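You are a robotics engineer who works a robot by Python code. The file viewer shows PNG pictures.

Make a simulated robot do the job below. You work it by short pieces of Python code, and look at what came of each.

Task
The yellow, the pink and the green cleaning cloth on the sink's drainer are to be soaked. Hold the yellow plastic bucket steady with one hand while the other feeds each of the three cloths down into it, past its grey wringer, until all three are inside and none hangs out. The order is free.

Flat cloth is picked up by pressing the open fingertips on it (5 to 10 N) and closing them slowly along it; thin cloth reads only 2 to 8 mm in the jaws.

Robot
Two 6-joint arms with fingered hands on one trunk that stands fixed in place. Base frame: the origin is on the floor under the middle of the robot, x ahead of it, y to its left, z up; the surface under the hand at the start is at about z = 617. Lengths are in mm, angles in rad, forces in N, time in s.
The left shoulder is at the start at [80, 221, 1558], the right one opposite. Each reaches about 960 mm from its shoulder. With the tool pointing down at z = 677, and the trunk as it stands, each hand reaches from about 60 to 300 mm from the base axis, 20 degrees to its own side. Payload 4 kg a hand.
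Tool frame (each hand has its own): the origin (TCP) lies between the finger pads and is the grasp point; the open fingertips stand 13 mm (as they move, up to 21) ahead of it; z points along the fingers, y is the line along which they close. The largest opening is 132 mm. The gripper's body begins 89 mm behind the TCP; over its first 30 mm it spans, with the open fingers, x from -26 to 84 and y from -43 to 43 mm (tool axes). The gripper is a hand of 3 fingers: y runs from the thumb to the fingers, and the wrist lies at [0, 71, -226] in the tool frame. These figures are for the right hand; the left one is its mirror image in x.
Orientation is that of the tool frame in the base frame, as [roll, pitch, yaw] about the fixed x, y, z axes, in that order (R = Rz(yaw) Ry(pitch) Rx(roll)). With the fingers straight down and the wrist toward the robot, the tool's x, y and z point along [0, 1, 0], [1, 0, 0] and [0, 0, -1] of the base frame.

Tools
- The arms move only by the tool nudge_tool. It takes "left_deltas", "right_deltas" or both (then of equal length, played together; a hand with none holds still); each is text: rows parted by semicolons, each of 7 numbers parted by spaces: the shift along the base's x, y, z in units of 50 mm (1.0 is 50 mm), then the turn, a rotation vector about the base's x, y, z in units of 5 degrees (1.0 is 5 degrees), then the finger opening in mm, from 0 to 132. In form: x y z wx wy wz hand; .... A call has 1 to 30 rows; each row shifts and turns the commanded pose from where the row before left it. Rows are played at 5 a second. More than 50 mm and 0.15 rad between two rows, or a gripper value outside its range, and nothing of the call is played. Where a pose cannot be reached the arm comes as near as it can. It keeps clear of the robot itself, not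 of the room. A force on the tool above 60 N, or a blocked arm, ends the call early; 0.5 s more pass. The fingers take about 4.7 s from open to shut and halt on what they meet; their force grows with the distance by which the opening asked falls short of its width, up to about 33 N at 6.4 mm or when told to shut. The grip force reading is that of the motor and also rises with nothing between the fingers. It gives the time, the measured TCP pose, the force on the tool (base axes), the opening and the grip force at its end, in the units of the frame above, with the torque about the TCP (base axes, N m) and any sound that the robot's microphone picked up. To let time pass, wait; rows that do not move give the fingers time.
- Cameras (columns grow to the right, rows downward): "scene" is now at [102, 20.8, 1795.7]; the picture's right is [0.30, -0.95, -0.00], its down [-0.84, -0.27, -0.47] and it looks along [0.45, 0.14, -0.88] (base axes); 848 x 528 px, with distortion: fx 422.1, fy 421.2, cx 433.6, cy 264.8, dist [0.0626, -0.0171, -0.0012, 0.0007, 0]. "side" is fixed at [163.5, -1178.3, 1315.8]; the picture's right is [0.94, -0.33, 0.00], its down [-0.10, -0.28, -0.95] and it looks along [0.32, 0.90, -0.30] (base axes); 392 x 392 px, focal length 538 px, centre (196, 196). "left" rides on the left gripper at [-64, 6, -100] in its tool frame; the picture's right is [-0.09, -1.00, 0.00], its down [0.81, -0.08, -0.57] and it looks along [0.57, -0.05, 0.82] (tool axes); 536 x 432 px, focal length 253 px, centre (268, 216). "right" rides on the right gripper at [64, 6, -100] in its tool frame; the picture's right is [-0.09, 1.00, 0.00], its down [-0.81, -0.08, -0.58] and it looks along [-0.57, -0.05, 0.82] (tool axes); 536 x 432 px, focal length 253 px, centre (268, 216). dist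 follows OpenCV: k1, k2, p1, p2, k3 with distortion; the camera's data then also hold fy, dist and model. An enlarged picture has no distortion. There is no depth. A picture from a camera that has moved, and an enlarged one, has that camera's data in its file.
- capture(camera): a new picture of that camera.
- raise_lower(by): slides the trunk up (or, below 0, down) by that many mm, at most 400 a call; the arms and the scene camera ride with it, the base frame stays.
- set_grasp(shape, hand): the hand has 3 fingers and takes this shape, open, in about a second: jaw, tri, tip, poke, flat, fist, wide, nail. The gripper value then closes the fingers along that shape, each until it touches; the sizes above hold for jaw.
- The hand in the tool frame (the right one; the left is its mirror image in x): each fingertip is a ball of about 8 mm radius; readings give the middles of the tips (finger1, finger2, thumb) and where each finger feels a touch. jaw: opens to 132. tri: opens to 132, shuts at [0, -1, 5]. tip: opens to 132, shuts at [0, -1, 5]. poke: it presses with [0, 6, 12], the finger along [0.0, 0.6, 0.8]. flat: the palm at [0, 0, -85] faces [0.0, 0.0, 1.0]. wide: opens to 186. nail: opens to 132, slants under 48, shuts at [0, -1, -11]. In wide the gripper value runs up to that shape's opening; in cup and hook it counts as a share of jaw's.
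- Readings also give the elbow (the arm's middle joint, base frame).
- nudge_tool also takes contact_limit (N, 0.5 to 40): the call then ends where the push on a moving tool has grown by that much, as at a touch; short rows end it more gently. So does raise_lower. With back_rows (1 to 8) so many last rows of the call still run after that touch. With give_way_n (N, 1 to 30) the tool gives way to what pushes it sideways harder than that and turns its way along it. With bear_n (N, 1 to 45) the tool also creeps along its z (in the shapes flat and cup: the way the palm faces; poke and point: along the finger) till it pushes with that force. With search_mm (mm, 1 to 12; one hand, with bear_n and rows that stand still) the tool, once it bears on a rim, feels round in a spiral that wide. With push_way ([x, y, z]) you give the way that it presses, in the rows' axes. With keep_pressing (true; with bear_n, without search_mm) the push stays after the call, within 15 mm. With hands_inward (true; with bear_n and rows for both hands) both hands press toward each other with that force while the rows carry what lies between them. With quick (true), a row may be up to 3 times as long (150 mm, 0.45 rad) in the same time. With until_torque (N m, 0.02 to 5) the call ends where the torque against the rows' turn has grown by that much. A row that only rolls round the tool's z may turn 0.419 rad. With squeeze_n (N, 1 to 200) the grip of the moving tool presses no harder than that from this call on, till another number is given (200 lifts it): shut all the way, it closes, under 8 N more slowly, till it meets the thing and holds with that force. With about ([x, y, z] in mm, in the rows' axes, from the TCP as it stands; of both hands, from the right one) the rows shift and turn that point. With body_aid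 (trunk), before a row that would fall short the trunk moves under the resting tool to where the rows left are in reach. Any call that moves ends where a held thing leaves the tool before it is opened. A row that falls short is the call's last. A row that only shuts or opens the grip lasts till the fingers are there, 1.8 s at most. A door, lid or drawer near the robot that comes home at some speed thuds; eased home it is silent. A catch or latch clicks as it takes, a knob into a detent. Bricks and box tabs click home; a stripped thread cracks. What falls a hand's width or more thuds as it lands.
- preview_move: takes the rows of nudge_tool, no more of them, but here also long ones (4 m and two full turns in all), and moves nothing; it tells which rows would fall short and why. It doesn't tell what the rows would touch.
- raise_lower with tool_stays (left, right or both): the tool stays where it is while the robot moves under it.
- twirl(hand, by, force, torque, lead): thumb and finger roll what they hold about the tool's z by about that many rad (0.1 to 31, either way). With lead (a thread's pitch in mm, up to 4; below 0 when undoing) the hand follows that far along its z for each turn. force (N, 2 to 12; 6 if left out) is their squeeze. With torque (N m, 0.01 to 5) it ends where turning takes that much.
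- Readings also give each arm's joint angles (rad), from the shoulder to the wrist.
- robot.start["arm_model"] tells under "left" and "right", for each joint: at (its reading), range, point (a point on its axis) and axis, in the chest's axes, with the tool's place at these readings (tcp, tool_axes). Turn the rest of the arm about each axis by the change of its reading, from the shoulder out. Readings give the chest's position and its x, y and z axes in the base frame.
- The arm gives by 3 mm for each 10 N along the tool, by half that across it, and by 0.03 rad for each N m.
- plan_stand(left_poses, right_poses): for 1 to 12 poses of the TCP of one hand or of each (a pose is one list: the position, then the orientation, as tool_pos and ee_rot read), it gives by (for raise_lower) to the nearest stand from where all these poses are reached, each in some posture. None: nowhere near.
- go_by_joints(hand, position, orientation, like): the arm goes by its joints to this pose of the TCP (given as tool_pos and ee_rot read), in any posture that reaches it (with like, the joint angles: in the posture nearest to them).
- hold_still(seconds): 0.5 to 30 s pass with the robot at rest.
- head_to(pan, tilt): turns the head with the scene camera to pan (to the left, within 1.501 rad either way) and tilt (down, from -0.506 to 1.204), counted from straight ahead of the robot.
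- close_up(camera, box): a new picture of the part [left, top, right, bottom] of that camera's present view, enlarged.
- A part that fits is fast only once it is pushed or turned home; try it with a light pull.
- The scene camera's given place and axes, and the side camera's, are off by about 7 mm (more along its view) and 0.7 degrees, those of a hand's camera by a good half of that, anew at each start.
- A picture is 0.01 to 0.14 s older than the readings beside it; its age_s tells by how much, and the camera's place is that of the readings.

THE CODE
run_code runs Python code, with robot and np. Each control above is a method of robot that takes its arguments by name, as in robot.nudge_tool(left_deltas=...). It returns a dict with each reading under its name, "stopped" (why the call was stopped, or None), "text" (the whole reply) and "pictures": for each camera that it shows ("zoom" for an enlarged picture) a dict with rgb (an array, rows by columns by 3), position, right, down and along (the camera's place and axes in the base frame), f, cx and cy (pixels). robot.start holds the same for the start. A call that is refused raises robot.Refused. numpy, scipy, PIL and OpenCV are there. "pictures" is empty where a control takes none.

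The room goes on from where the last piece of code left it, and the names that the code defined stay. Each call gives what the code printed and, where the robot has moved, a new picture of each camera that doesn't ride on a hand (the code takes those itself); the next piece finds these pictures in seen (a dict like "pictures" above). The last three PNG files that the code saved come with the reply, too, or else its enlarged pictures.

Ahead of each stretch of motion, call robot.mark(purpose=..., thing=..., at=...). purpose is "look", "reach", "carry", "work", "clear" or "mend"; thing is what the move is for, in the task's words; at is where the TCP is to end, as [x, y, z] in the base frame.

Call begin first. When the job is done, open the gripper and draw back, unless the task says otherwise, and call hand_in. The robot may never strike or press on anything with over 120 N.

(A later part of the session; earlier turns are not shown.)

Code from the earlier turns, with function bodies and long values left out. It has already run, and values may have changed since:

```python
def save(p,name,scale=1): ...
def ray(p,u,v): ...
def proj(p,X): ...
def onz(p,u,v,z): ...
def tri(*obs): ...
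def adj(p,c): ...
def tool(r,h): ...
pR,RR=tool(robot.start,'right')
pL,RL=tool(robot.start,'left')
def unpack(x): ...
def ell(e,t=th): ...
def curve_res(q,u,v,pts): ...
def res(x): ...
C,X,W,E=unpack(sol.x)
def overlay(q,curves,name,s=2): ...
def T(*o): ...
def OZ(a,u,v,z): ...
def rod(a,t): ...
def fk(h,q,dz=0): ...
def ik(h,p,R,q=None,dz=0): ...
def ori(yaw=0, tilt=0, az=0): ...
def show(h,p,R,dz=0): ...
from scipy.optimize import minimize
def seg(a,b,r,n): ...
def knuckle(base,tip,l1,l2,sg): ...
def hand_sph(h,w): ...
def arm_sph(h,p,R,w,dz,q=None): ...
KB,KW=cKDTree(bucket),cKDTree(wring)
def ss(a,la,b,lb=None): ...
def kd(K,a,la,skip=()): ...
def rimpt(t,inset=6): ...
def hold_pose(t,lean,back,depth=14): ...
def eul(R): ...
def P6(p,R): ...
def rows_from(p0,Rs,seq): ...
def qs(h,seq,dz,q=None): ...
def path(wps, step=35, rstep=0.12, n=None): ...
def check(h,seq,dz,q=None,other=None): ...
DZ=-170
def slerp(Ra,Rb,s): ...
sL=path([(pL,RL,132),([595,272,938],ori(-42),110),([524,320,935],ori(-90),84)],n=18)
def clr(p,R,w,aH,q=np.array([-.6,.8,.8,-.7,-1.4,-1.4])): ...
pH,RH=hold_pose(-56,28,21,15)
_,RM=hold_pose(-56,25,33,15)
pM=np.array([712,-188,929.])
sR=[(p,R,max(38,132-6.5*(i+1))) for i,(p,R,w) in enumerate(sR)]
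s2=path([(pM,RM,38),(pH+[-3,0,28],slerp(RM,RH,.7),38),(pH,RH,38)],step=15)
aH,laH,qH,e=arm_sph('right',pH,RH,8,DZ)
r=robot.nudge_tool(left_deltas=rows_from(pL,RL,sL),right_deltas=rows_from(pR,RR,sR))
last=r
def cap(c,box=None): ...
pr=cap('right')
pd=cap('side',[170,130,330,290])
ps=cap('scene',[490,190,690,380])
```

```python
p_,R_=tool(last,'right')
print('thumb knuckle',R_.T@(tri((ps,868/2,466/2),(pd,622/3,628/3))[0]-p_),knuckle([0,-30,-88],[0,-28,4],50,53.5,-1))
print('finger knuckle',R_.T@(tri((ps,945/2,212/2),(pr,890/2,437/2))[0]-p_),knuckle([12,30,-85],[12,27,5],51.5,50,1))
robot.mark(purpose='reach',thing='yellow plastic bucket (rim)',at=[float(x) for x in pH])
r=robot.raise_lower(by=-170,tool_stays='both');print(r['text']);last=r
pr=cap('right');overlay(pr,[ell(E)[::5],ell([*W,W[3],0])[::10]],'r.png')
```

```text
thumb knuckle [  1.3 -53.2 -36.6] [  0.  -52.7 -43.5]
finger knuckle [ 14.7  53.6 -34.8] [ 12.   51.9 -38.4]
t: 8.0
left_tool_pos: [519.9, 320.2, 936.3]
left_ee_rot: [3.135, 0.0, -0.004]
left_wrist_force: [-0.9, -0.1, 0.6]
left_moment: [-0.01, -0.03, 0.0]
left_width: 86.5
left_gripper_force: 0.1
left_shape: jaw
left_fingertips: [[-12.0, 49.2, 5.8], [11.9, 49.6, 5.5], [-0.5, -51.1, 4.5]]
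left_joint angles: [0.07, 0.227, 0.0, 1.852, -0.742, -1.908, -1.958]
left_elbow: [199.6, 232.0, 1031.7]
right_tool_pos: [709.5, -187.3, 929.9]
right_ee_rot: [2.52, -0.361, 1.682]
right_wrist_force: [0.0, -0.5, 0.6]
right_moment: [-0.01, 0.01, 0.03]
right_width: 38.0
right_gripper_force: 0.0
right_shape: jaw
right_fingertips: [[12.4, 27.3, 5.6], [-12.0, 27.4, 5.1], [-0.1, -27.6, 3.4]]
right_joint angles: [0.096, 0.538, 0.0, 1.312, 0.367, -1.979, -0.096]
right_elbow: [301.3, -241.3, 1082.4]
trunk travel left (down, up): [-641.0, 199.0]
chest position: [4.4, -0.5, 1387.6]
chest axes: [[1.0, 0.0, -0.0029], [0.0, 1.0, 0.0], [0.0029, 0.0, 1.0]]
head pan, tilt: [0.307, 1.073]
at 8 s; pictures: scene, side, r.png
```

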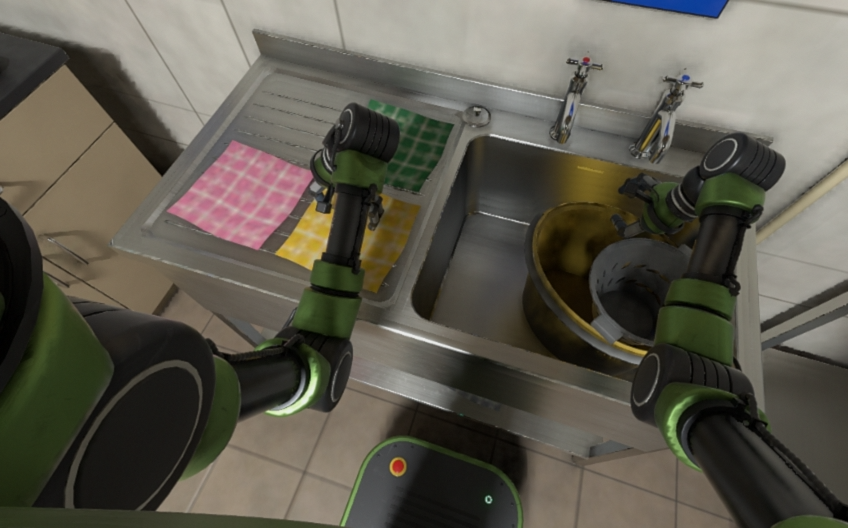

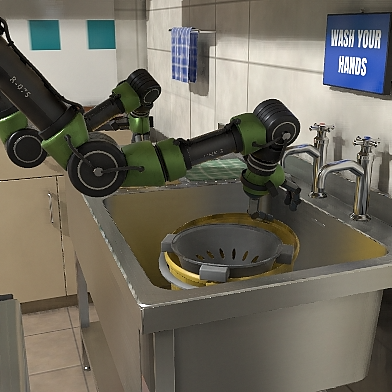

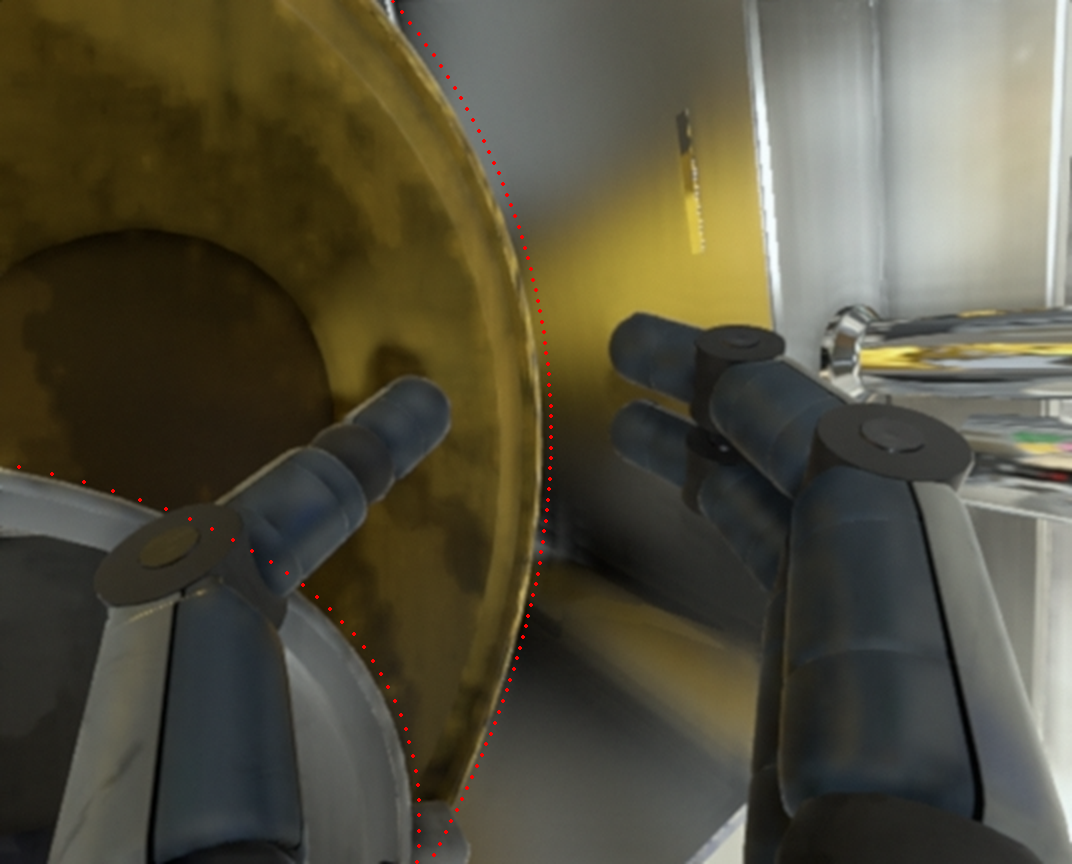

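```python
pH2=pH+[-2.5,0,0]
p_,R_=tool(last,'right')
s2=path([(p_,R_,38),(pH2+[-3,0,28],slerp(RM,RH,.7),38),(pH2,RH,32)],step=15)
r=robot.nudge_tool(right_deltas=rows_from(p_,R_,s2),contact_limit=5);last=r
def brief(r):
    print('\n'.join(l for l in r['text'].split('\n') if not any(k in l for k in('chest','head pan','trunk travel','elbow','shape','joints allow'))))
brief(r)
pr=cap('right');save(pr,'r.png',2)
pd=cap('side',[215,170,325,280]);save(pd,'d.png',2)
```

```text
t: 11.3
left_tool_pos: [522.0, 320.7, 935.9]
left_ee_rot: [3.135, 0.0, -0.004]
left_wrist_force: [-0.6, 0.5, -0.1]
left_moment: [-0.02, -0.03, 0.0]
left_width: 86.5
left_gripper_force: 0.1
left_fingertips: [[-12.0, 49.2, 5.8], [11.9, 49.6, 5.5], [-0.5, -51.1, 4.5]]
left_joint angles: [0.07, 0.225, 0.0, 1.85, -0.74, -1.906, -1.957]
right_tool_pos: [733.8, -189.0, 869.5]
right_ee_rot: [2.726, -0.453, 1.618]
right_wrist_force: [-0.4, 0.6, -0.4]
right_moment: [-0.01, -0.03, 0.01]
right_width: 31.1
right_gripper_force: 0.2
right_fingertips: [[11.8, 24.5, 4.7], [-12.2, 23.0, 4.9], [0.0, -25.7, 4.6]]
right_joint angles: [0.115, 0.805, 0.0, 0.661, 0.391, -1.82, -0.199]
at 11 s; pictures: scene, side, r.png, d.png
```

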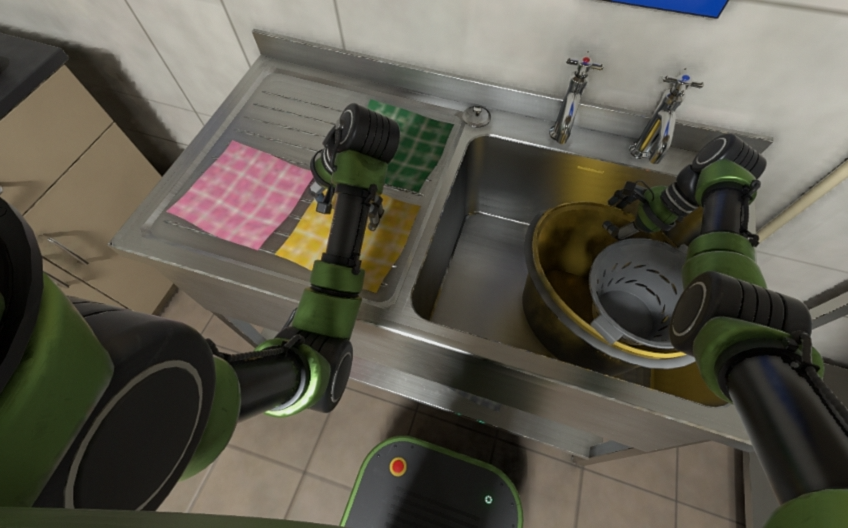

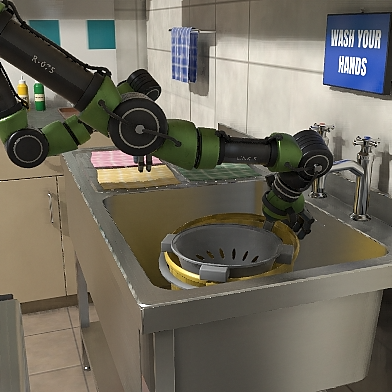

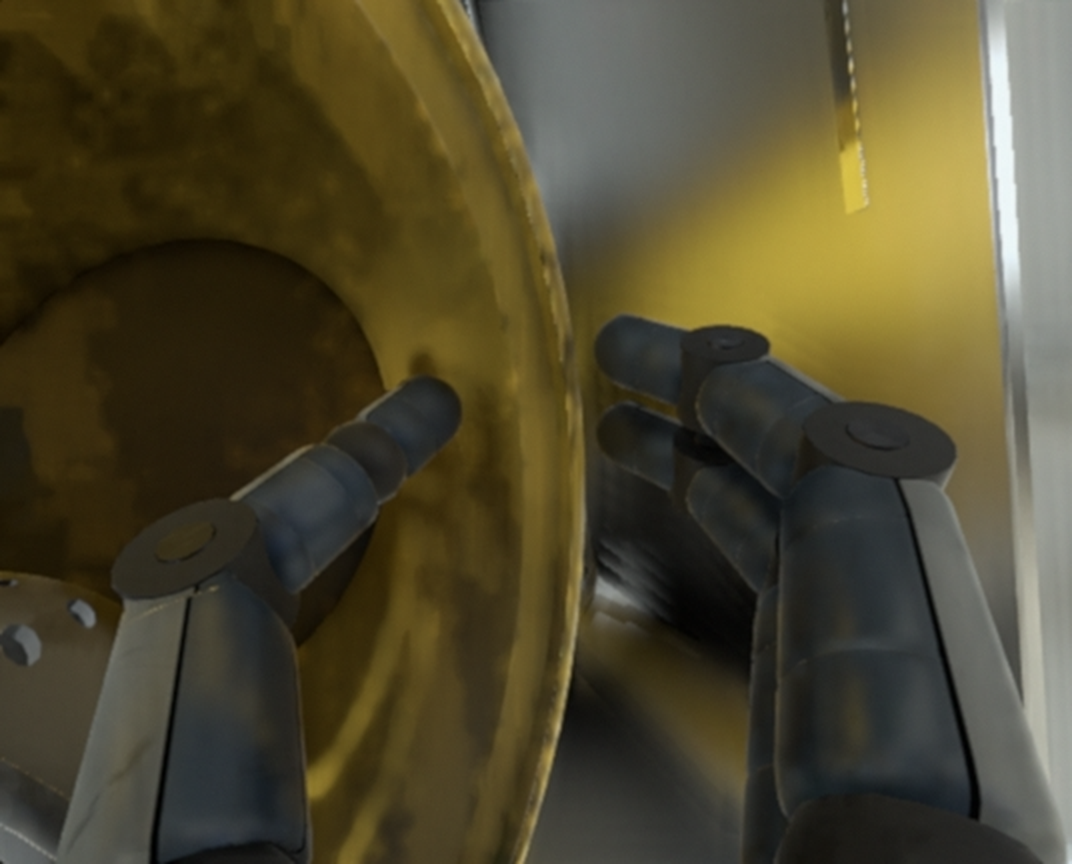

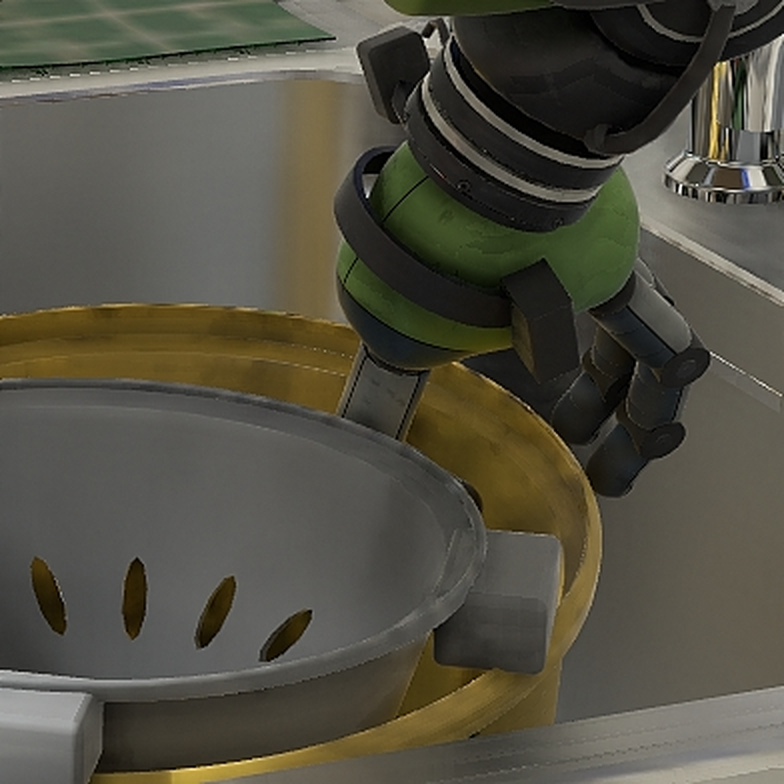

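```python
robot.mark(purpose='work',thing='yellow plastic bucket (hold steady by its rim)',at=[733.5,-189,863.5])
r=robot.nudge_tool(right_deltas='0 0 -0.06 0 0 0 26; 0 0 -0.06 0 0 0 20; 0 0 0 0 0 0 0; 0 0 0 0 0 0 0; 0 0 0 0 0 0 0',squeeze_n=14);last=r
brief(r)
pr=cap('right');save(pr,'r.png',2)
pl=cap('left');save(pl,'l.png',2)
ps=cap('scene',[500,160,730,380]);overlay(ps,[ell(E)[::10],ell([*W,W[3],0])[::10]],'s.png')
```

```text
t: 15.1
left_tool_pos: [522.1, 320.7, 935.8]
left_ee_rot: [3.135, 0.0, -0.004]
left_wrist_force: [0.4, 0.0, -0.6]
left_mean force: [0.0, -0.02, 0.05]
left_moment: [0.0, -0.03, 0.0]
left_width: 86.5
left_gripper_force: 0.0
left_fingertips: [[-12.0, 49.2, 5.8], [11.9, 49.6, 5.5], [-0.5, -51.1, 4.5]]
left_joint angles: [0.07, 0.225, 0.0, 1.852, -0.74, -1.906, -1.957]
right_tool_pos: [734.3, -189.6, 861.6]
right_ee_rot: [2.731, -0.453, 1.616]
right_wrist_force: [-1.3, -0.4, 0.7]
right_mean force: [-0.46, 0.17, -0.04]
right_moment: [0.0, 0.12, -0.01]
right_width: 9.8
right_gripper_force: 14.2
right_fingertips: [[11.5, 6.2, 3.6], [-12.9, 1.1, 1.9], [-0.4, -15.1, 2.1]]
right_touch: [[13.0, 8.2, -4.8], [-10.6, -3.7, 0.2], [-1.0, -8.9, 4.8]]
right_joint angles: [0.113, 0.827, 0.0, 0.6, 0.387, -1.791, -0.209]
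at 15 s; pictures: scene, side, r.png, l.png, s.png
```

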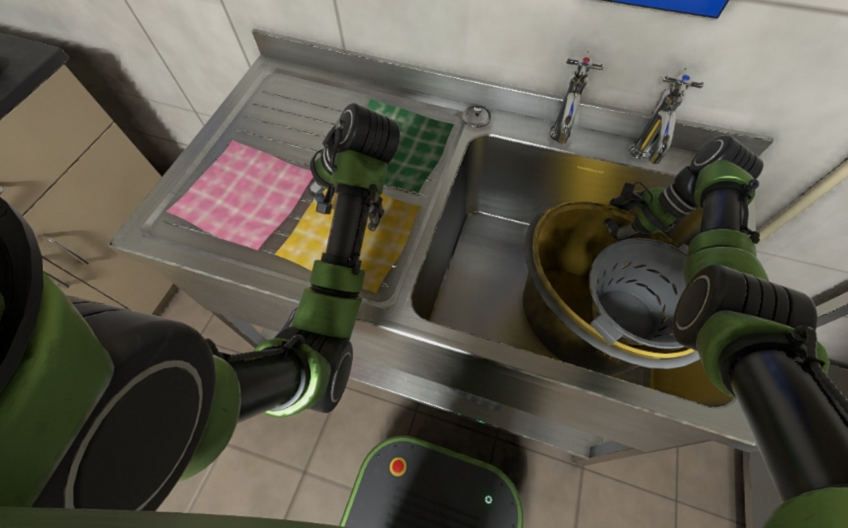

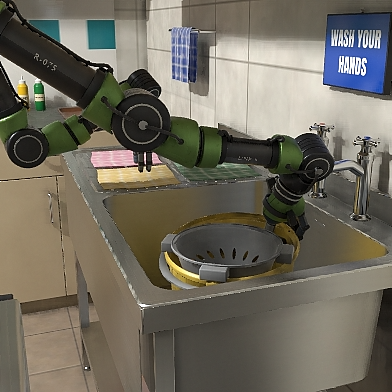

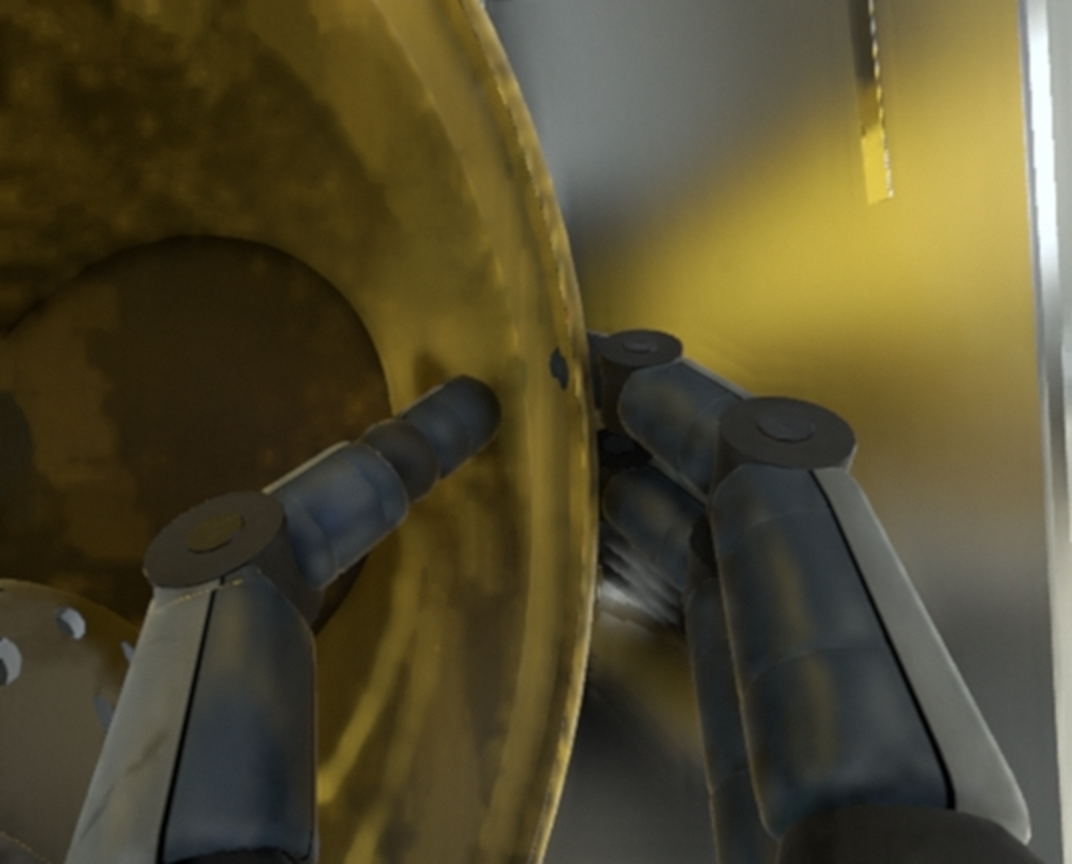

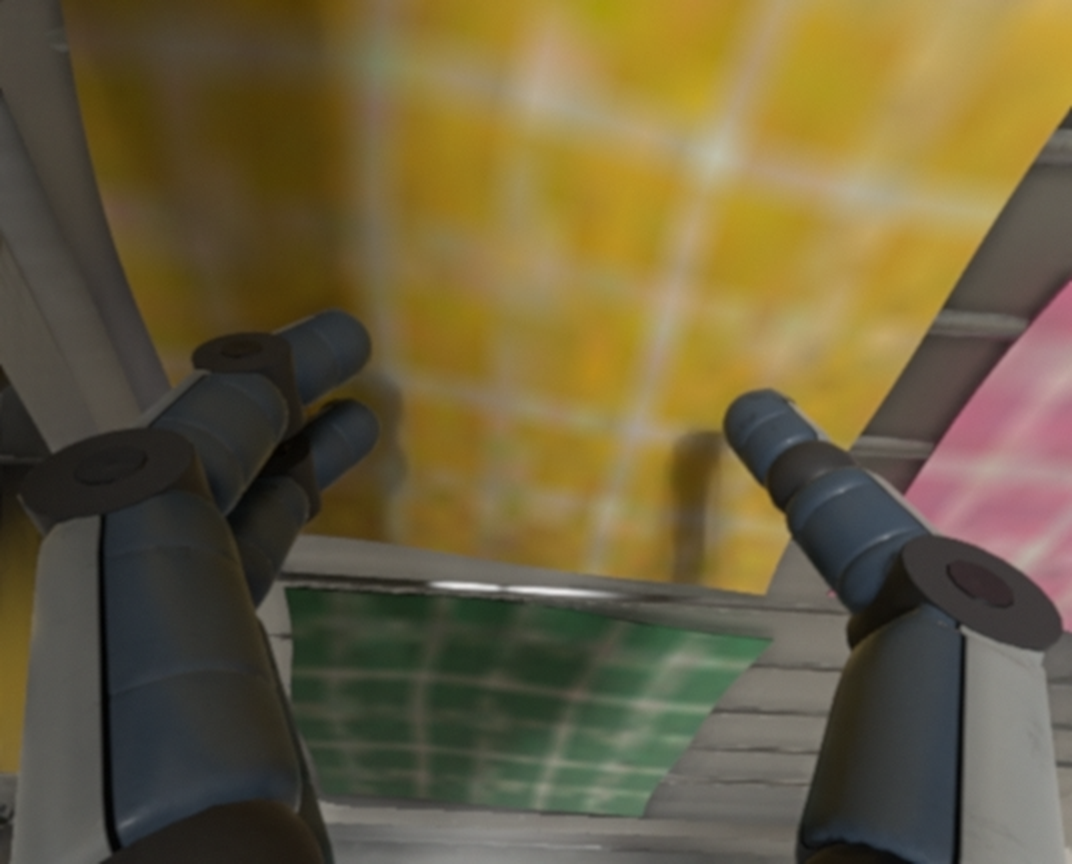

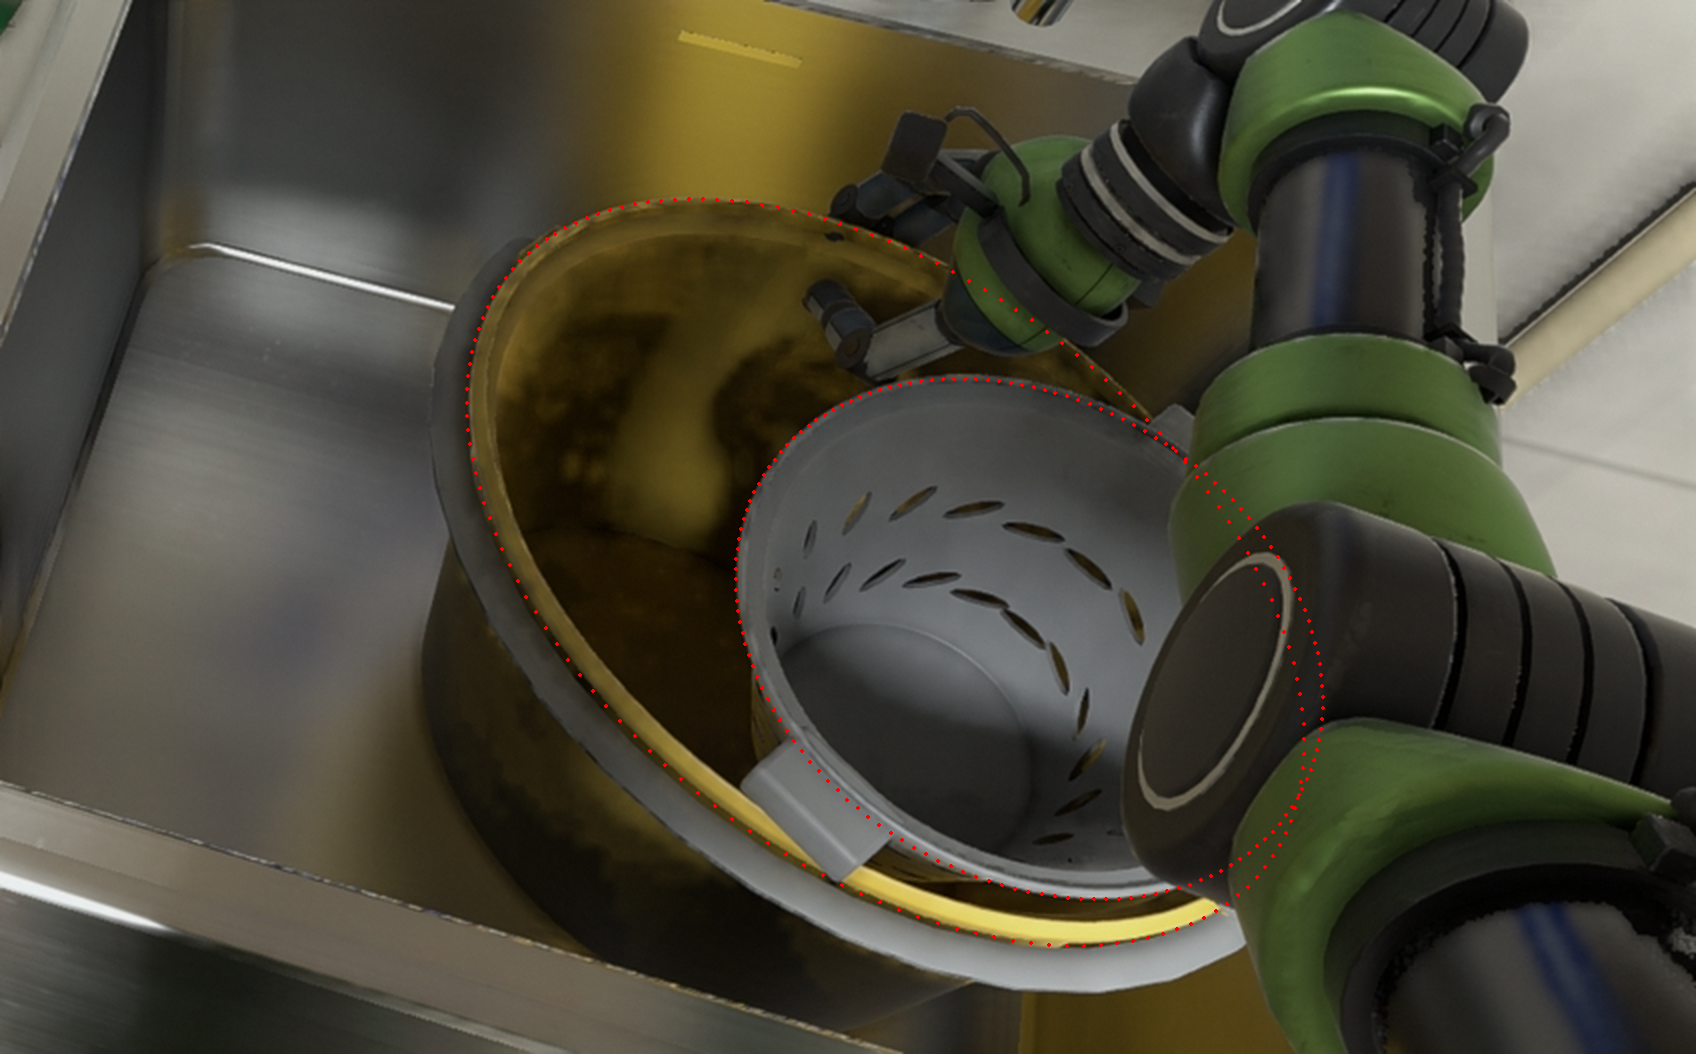

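```python
pHm,RHm=tool(last,'right');aH,laH,qH,e=arm_sph('right',pHm,RHm,12,DZ)
robot.mark(purpose='reach',thing='yellow cleaning cloth',at=[524,320,908])
p_,R_=tool(last,'left')
s=[([523,320,926],ori(-90),84),([523.5,320,917],ori(-90),84)]+[([523.5,320,z],ori(-90),84) for z in(913,910,908,906,904,902,900)]
r=robot.nudge_tool(left_deltas=rows_from(p_,R_,s),contact_limit=4);last=r;brief(r)
pl=cap('left');save(pl,'l.png',2)
```

```text
t: 17.3
left_tool_pos: [522.2, 320.0, 910.6]
left_ee_rot: [-3.14, 0.003, -0.004]
left_wrist_force: [-1.1, 0.5, -0.4]
left_moment: [0.0, 0.01, -0.01]
left_width: 82.0
left_gripper_force: 0.1
left_fingertips: [[-12.0, 48.9, 4.9], [12.3, 49.6, 5.4], [-0.1, -50.6, 4.8]]
left_joint angles: [0.066, 0.206, 0.0, 1.798, -0.733, -1.855, -1.909]
right_tool_pos: [734.6, -187.7, 861.6]
right_ee_rot: [2.736, -0.453, 1.613]
right_wrist_force: [1.1, 0.7, 0.1]
right_moment: [-0.05, 0.13, -0.02]
right_width: 9.7
right_gripper_force: 14.2
right_fingertips: [[11.5, 6.2, 3.6], [-12.9, 1.1, 1.9], [-0.4, -15.1, 2.1]]
right_touch: [[13.0, 7.6, -4.0], [-10.1, -3.8, -0.9], [-1.1, -9.6, 5.0]]
right_joint angles: [0.113, 0.833, 0.0, 0.592, 0.387, -1.791, -0.209]
stopped in row 7 (left hand): the force on the tool changed by as much as was asked; the commanded pose now lies on the row's line, as far along as the tool got
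at 17 s; pictures: scene, side, l.png
```

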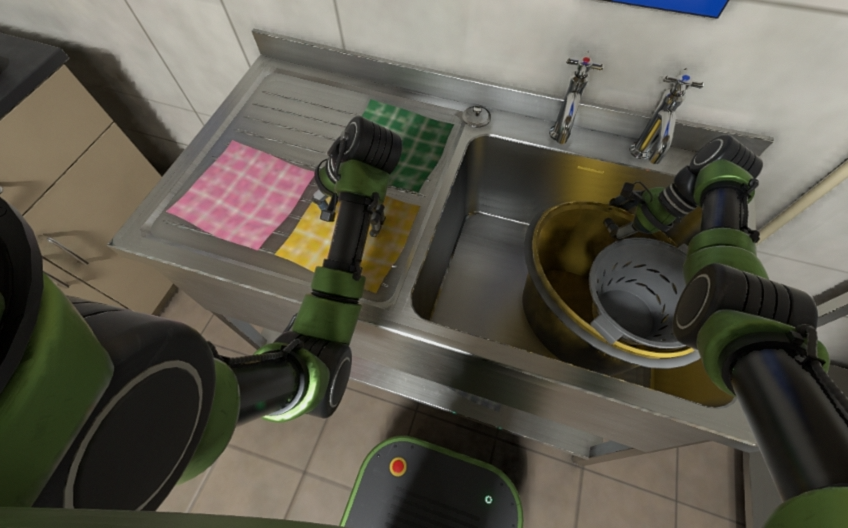

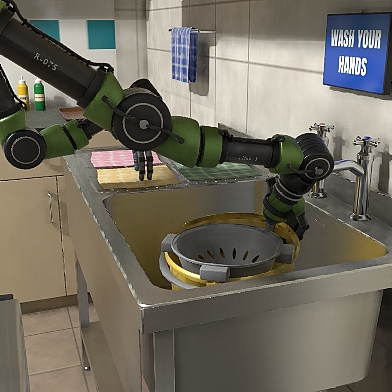

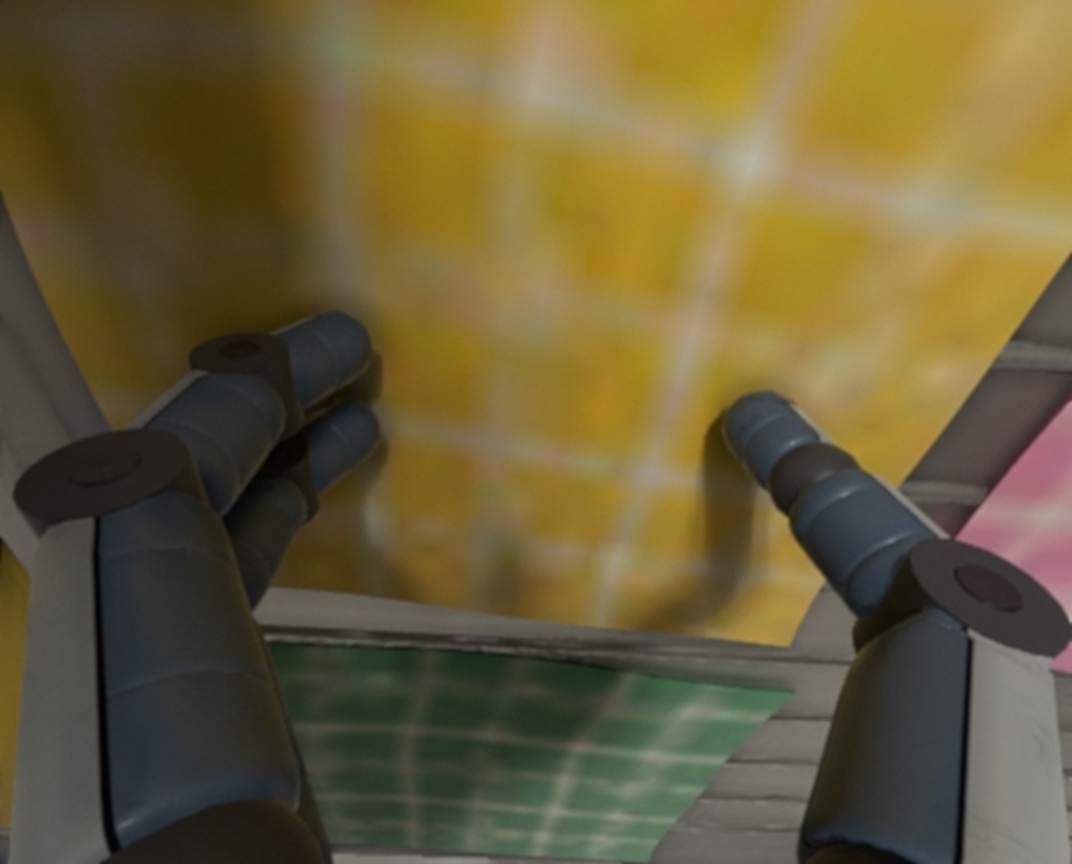

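```python
robot.mark(purpose='reach',thing='yellow cleaning cloth (pinch a fold)',at=[523,320,907])
pinch='; '.join('0 0 0 0 0 0 %.1f'%w for w in [84]*4+list(np.linspace(80,0,19))+[0]*3)
r=robot.nudge_tool(left_deltas=pinch,bear_n=7);last=r;brief(r)
pl=cap('left');save(pl,'l.png',2)
ps=cap('scene',[260,150,440,310]);save(ps,'s.png',1)
```

```text
t: 22.0
left_tool_pos: [522.1, 320.4, 910.3]
left_ee_rot: [-3.138, 0.0, 0.004]
left_wrist_force: [-0.7, 2.0, 8.9]
left_mean force: [-0.13, 0.37, 5.9]
left_moment: [-0.33, 0.0, 0.01]
left_width: 60.8
left_gripper_force: 0.0
left_fingertips: [[-12.9, 36.7, 5.2], [12.3, 36.9, 5.6], [0.1, -40.1, 4.4]]
left_joint angles: [0.066, 0.208, 0.0, 1.792, -0.735, -1.854, -1.899]
right_tool_pos: [734.0, -189.1, 863.1]
right_ee_rot: [2.743, -0.454, 1.611]
right_wrist_force: [0.7, 0.1, 0.7]
right_mean force: [1.44, 0.22, -0.1]
right_moment: [-0.02, 0.1, -0.02]
right_width: 9.5
right_gripper_force: 13.9
right_fingertips: [[11.9, 6.7, 4.4], [-12.9, 1.1, 1.9], [-0.4, -15.1, 2.1]]
right_touch: [[12.7, 8.0, -4.4], [-10.5, -3.5, 0.3], [-0.8, -9.2, 4.9]]
right_joint angles: [0.112, 0.843, 0.0, 0.569, 0.387, -1.785, -0.211]
stopped in row 11 (left hand): the held thing left the tool; the commanded pose is now the measured one
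at 22 s; pictures: scene, side, l.png, s.png
```

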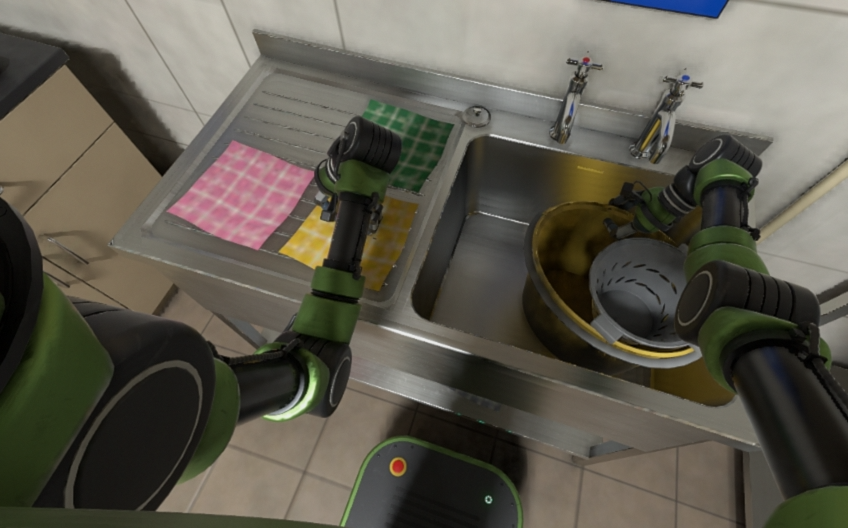

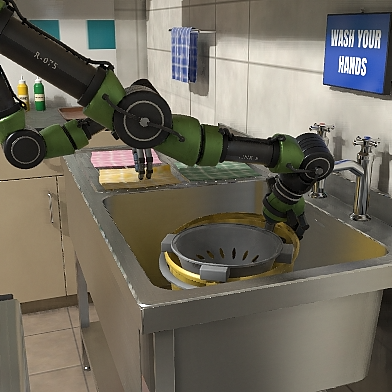

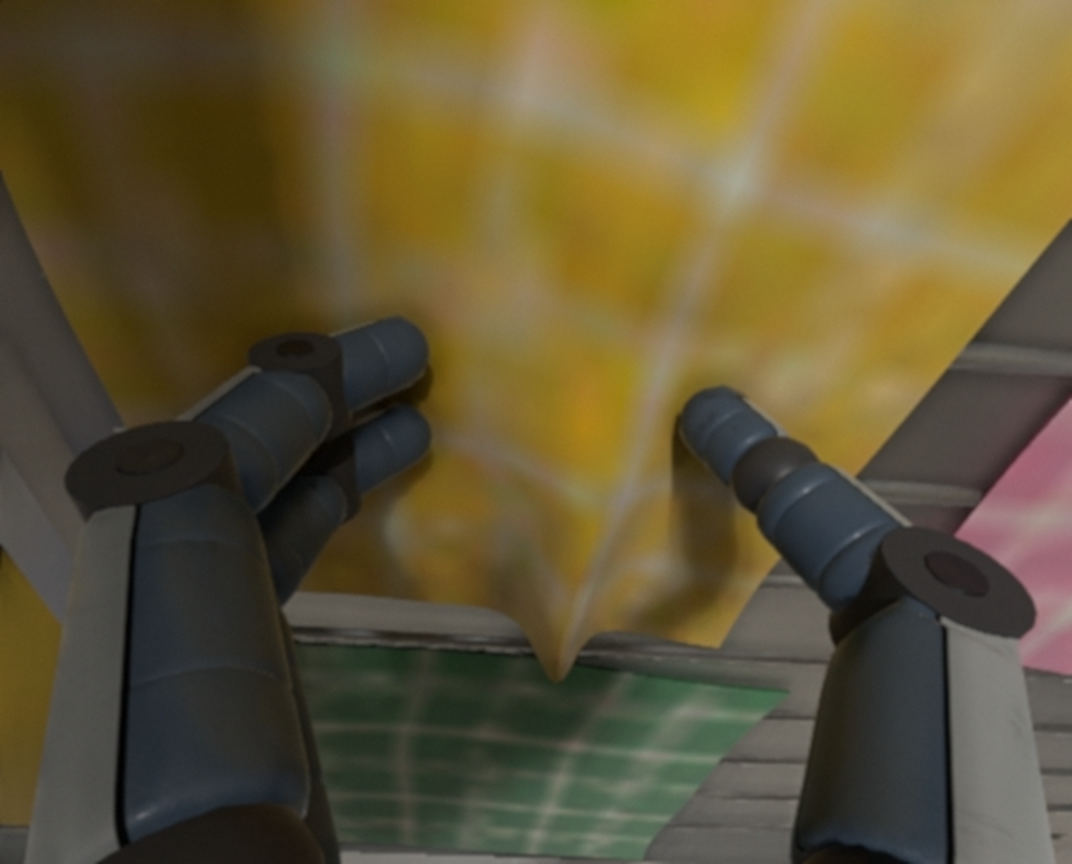

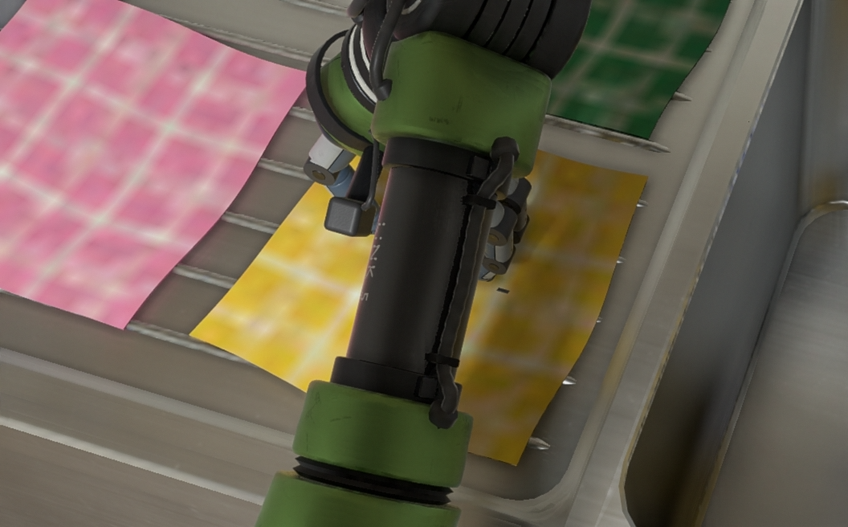

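```python
pinch='; '.join('0 0 0 0 0 0 %.1f'%w for w in list(np.linspace(55,0,12))+[0]*3)
r=robot.nudge_tool(left_deltas=pinch,bear_n=6);last=r;brief(r)
pl=cap('left');save(pl,'l.png',2)
ps=cap('scene',[260,150,440,310]);save(ps,'s.png',1)
```

```text
t: 24.4
left_tool_pos: [522.5, 320.4, 910.6]
left_ee_rot: [-3.137, 0.0, 0.004]
left_wrist_force: [-0.3, 1.8, 6.8]
left_mean force: [0.06, -0.63, 2.99]
left_moment: [-0.21, 0.0, -0.02]
left_width: 45.3
left_gripper_force: 0.1
left_fingertips: [[-11.5, 29.8, 4.3], [12.3, 29.6, 5.1], [-0.8, -32.2, 4.7]]
left_joint angles: [0.066, 0.208, 0.0, 1.792, -0.737, -1.855, -1.899]
right_tool_pos: [733.9, -188.7, 863.0]
right_ee_rot: [2.749, -0.456, 1.609]
right_wrist_force: [1.8, 0.4, -0.7]
right_mean force: [1.33, 0.15, -0.18]
right_moment: [0.02, 0.1, 0.03]
right_width: 9.4
right_gripper_force: 13.8
right_fingertips: [[11.9, 6.7, 4.4], [-12.9, 1.1, 1.9], [-0.4, -15.1, 2.1]]
right_touch: [[12.8, 8.9, -4.8], [-10.6, -3.5, -0.2], [-0.2, -9.6, 4.8]]
right_joint angles: [0.112, 0.848, 0.0, 0.559, 0.387, -1.785, -0.211]
stopped in row 3 (left hand): the held thing left the tool; the commanded pose is now the measured one
at 25 s; pictures: scene, side, l.png, s.png
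```

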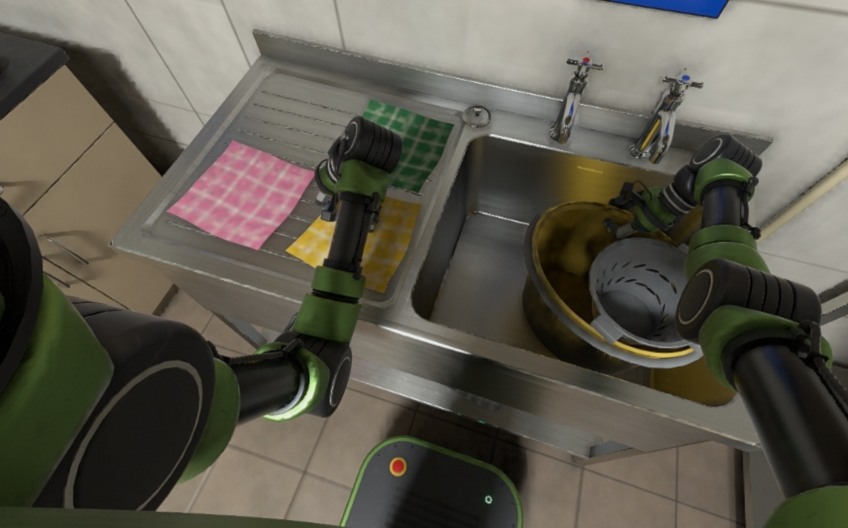

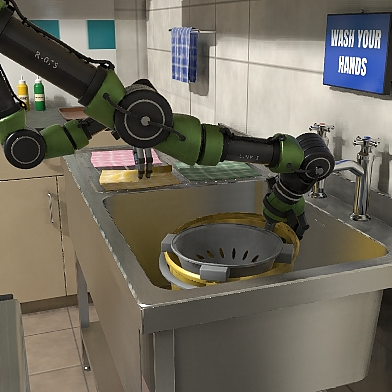

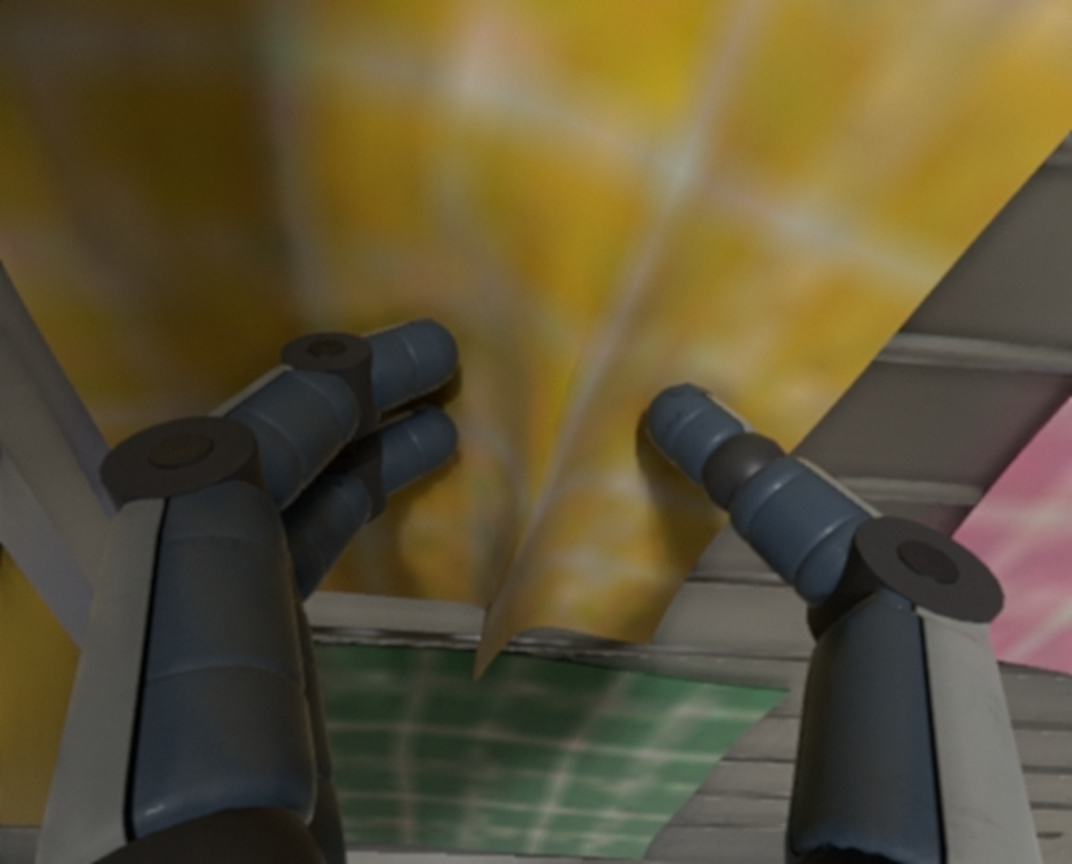

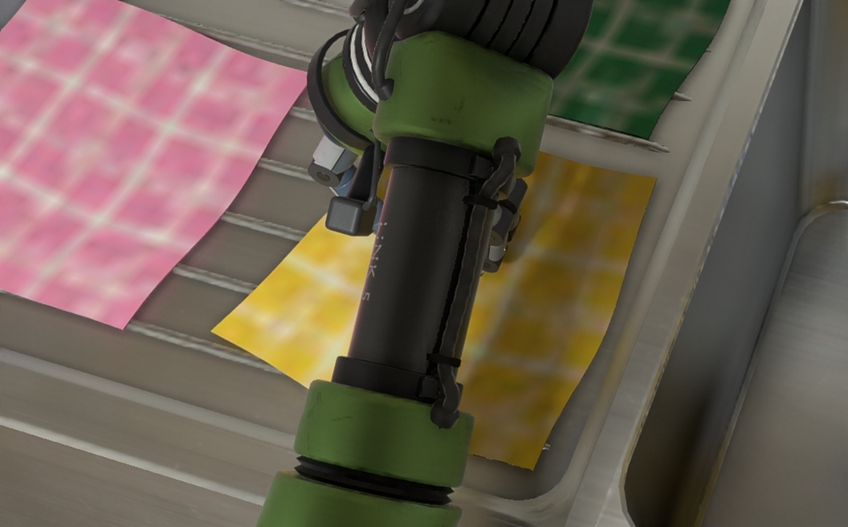

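```python
r=robot.nudge_tool(left_deltas='; '.join(['0 0 0 0 0 0 0']*4),bear_n=8);last=r;brief(r)
pl=cap('left');save(pl,'l.png',2)
ps=cap('scene',[260,150,440,310]);save(ps,'s.png',1)
```

```text
t: 28.1
left_tool_pos: [522.7, 320.3, 910.5]
left_ee_rot: [-3.13, 0.0, 0.006]
left_wrist_force: [-0.4, 1.9, 8.6]
left_mean force: [0.67, 1.21, 6.16]
left_moment: [0.07, -0.03, 0.03]
left_width: 0.0
left_gripper_force: 33.0
left_fingertips: [[-11.5, 9.8, 5.1], [11.5, 10.5, 3.9], [-0.5, -6.2, 4.9]]
left_touch: [-, -, [0.4, -5.7, 15.7]]
left_joint angles: [0.063, 0.208, 0.0, 1.792, -0.742, -1.855, -1.897]
right_tool_pos: [733.6, -189.0, 862.6]
right_ee_rot: [2.75, -0.455, 1.61]
right_wrist_force: [2.4, 0.8, -0.2]
right_mean force: [2.24, 0.05, -0.03]
right_moment: [-0.01, 0.13, -0.01]
right_width: 7.7
right_gripper_force: 14.0
right_fingertips: [[11.9, 6.7, 4.4], [-12.9, 1.1, 1.9], [0.1, -15.0, 3.1]]
right_touch: [[13.3, 9.6, -3.7], [-10.2, -3.9, -0.1], [-1.4, -9.2, 4.4]]
right_joint angles: [0.112, 0.848, 0.0, 0.559, 0.386, -1.785, -0.211]
at 28 s; pictures: scene, side, l.png, s.png
```

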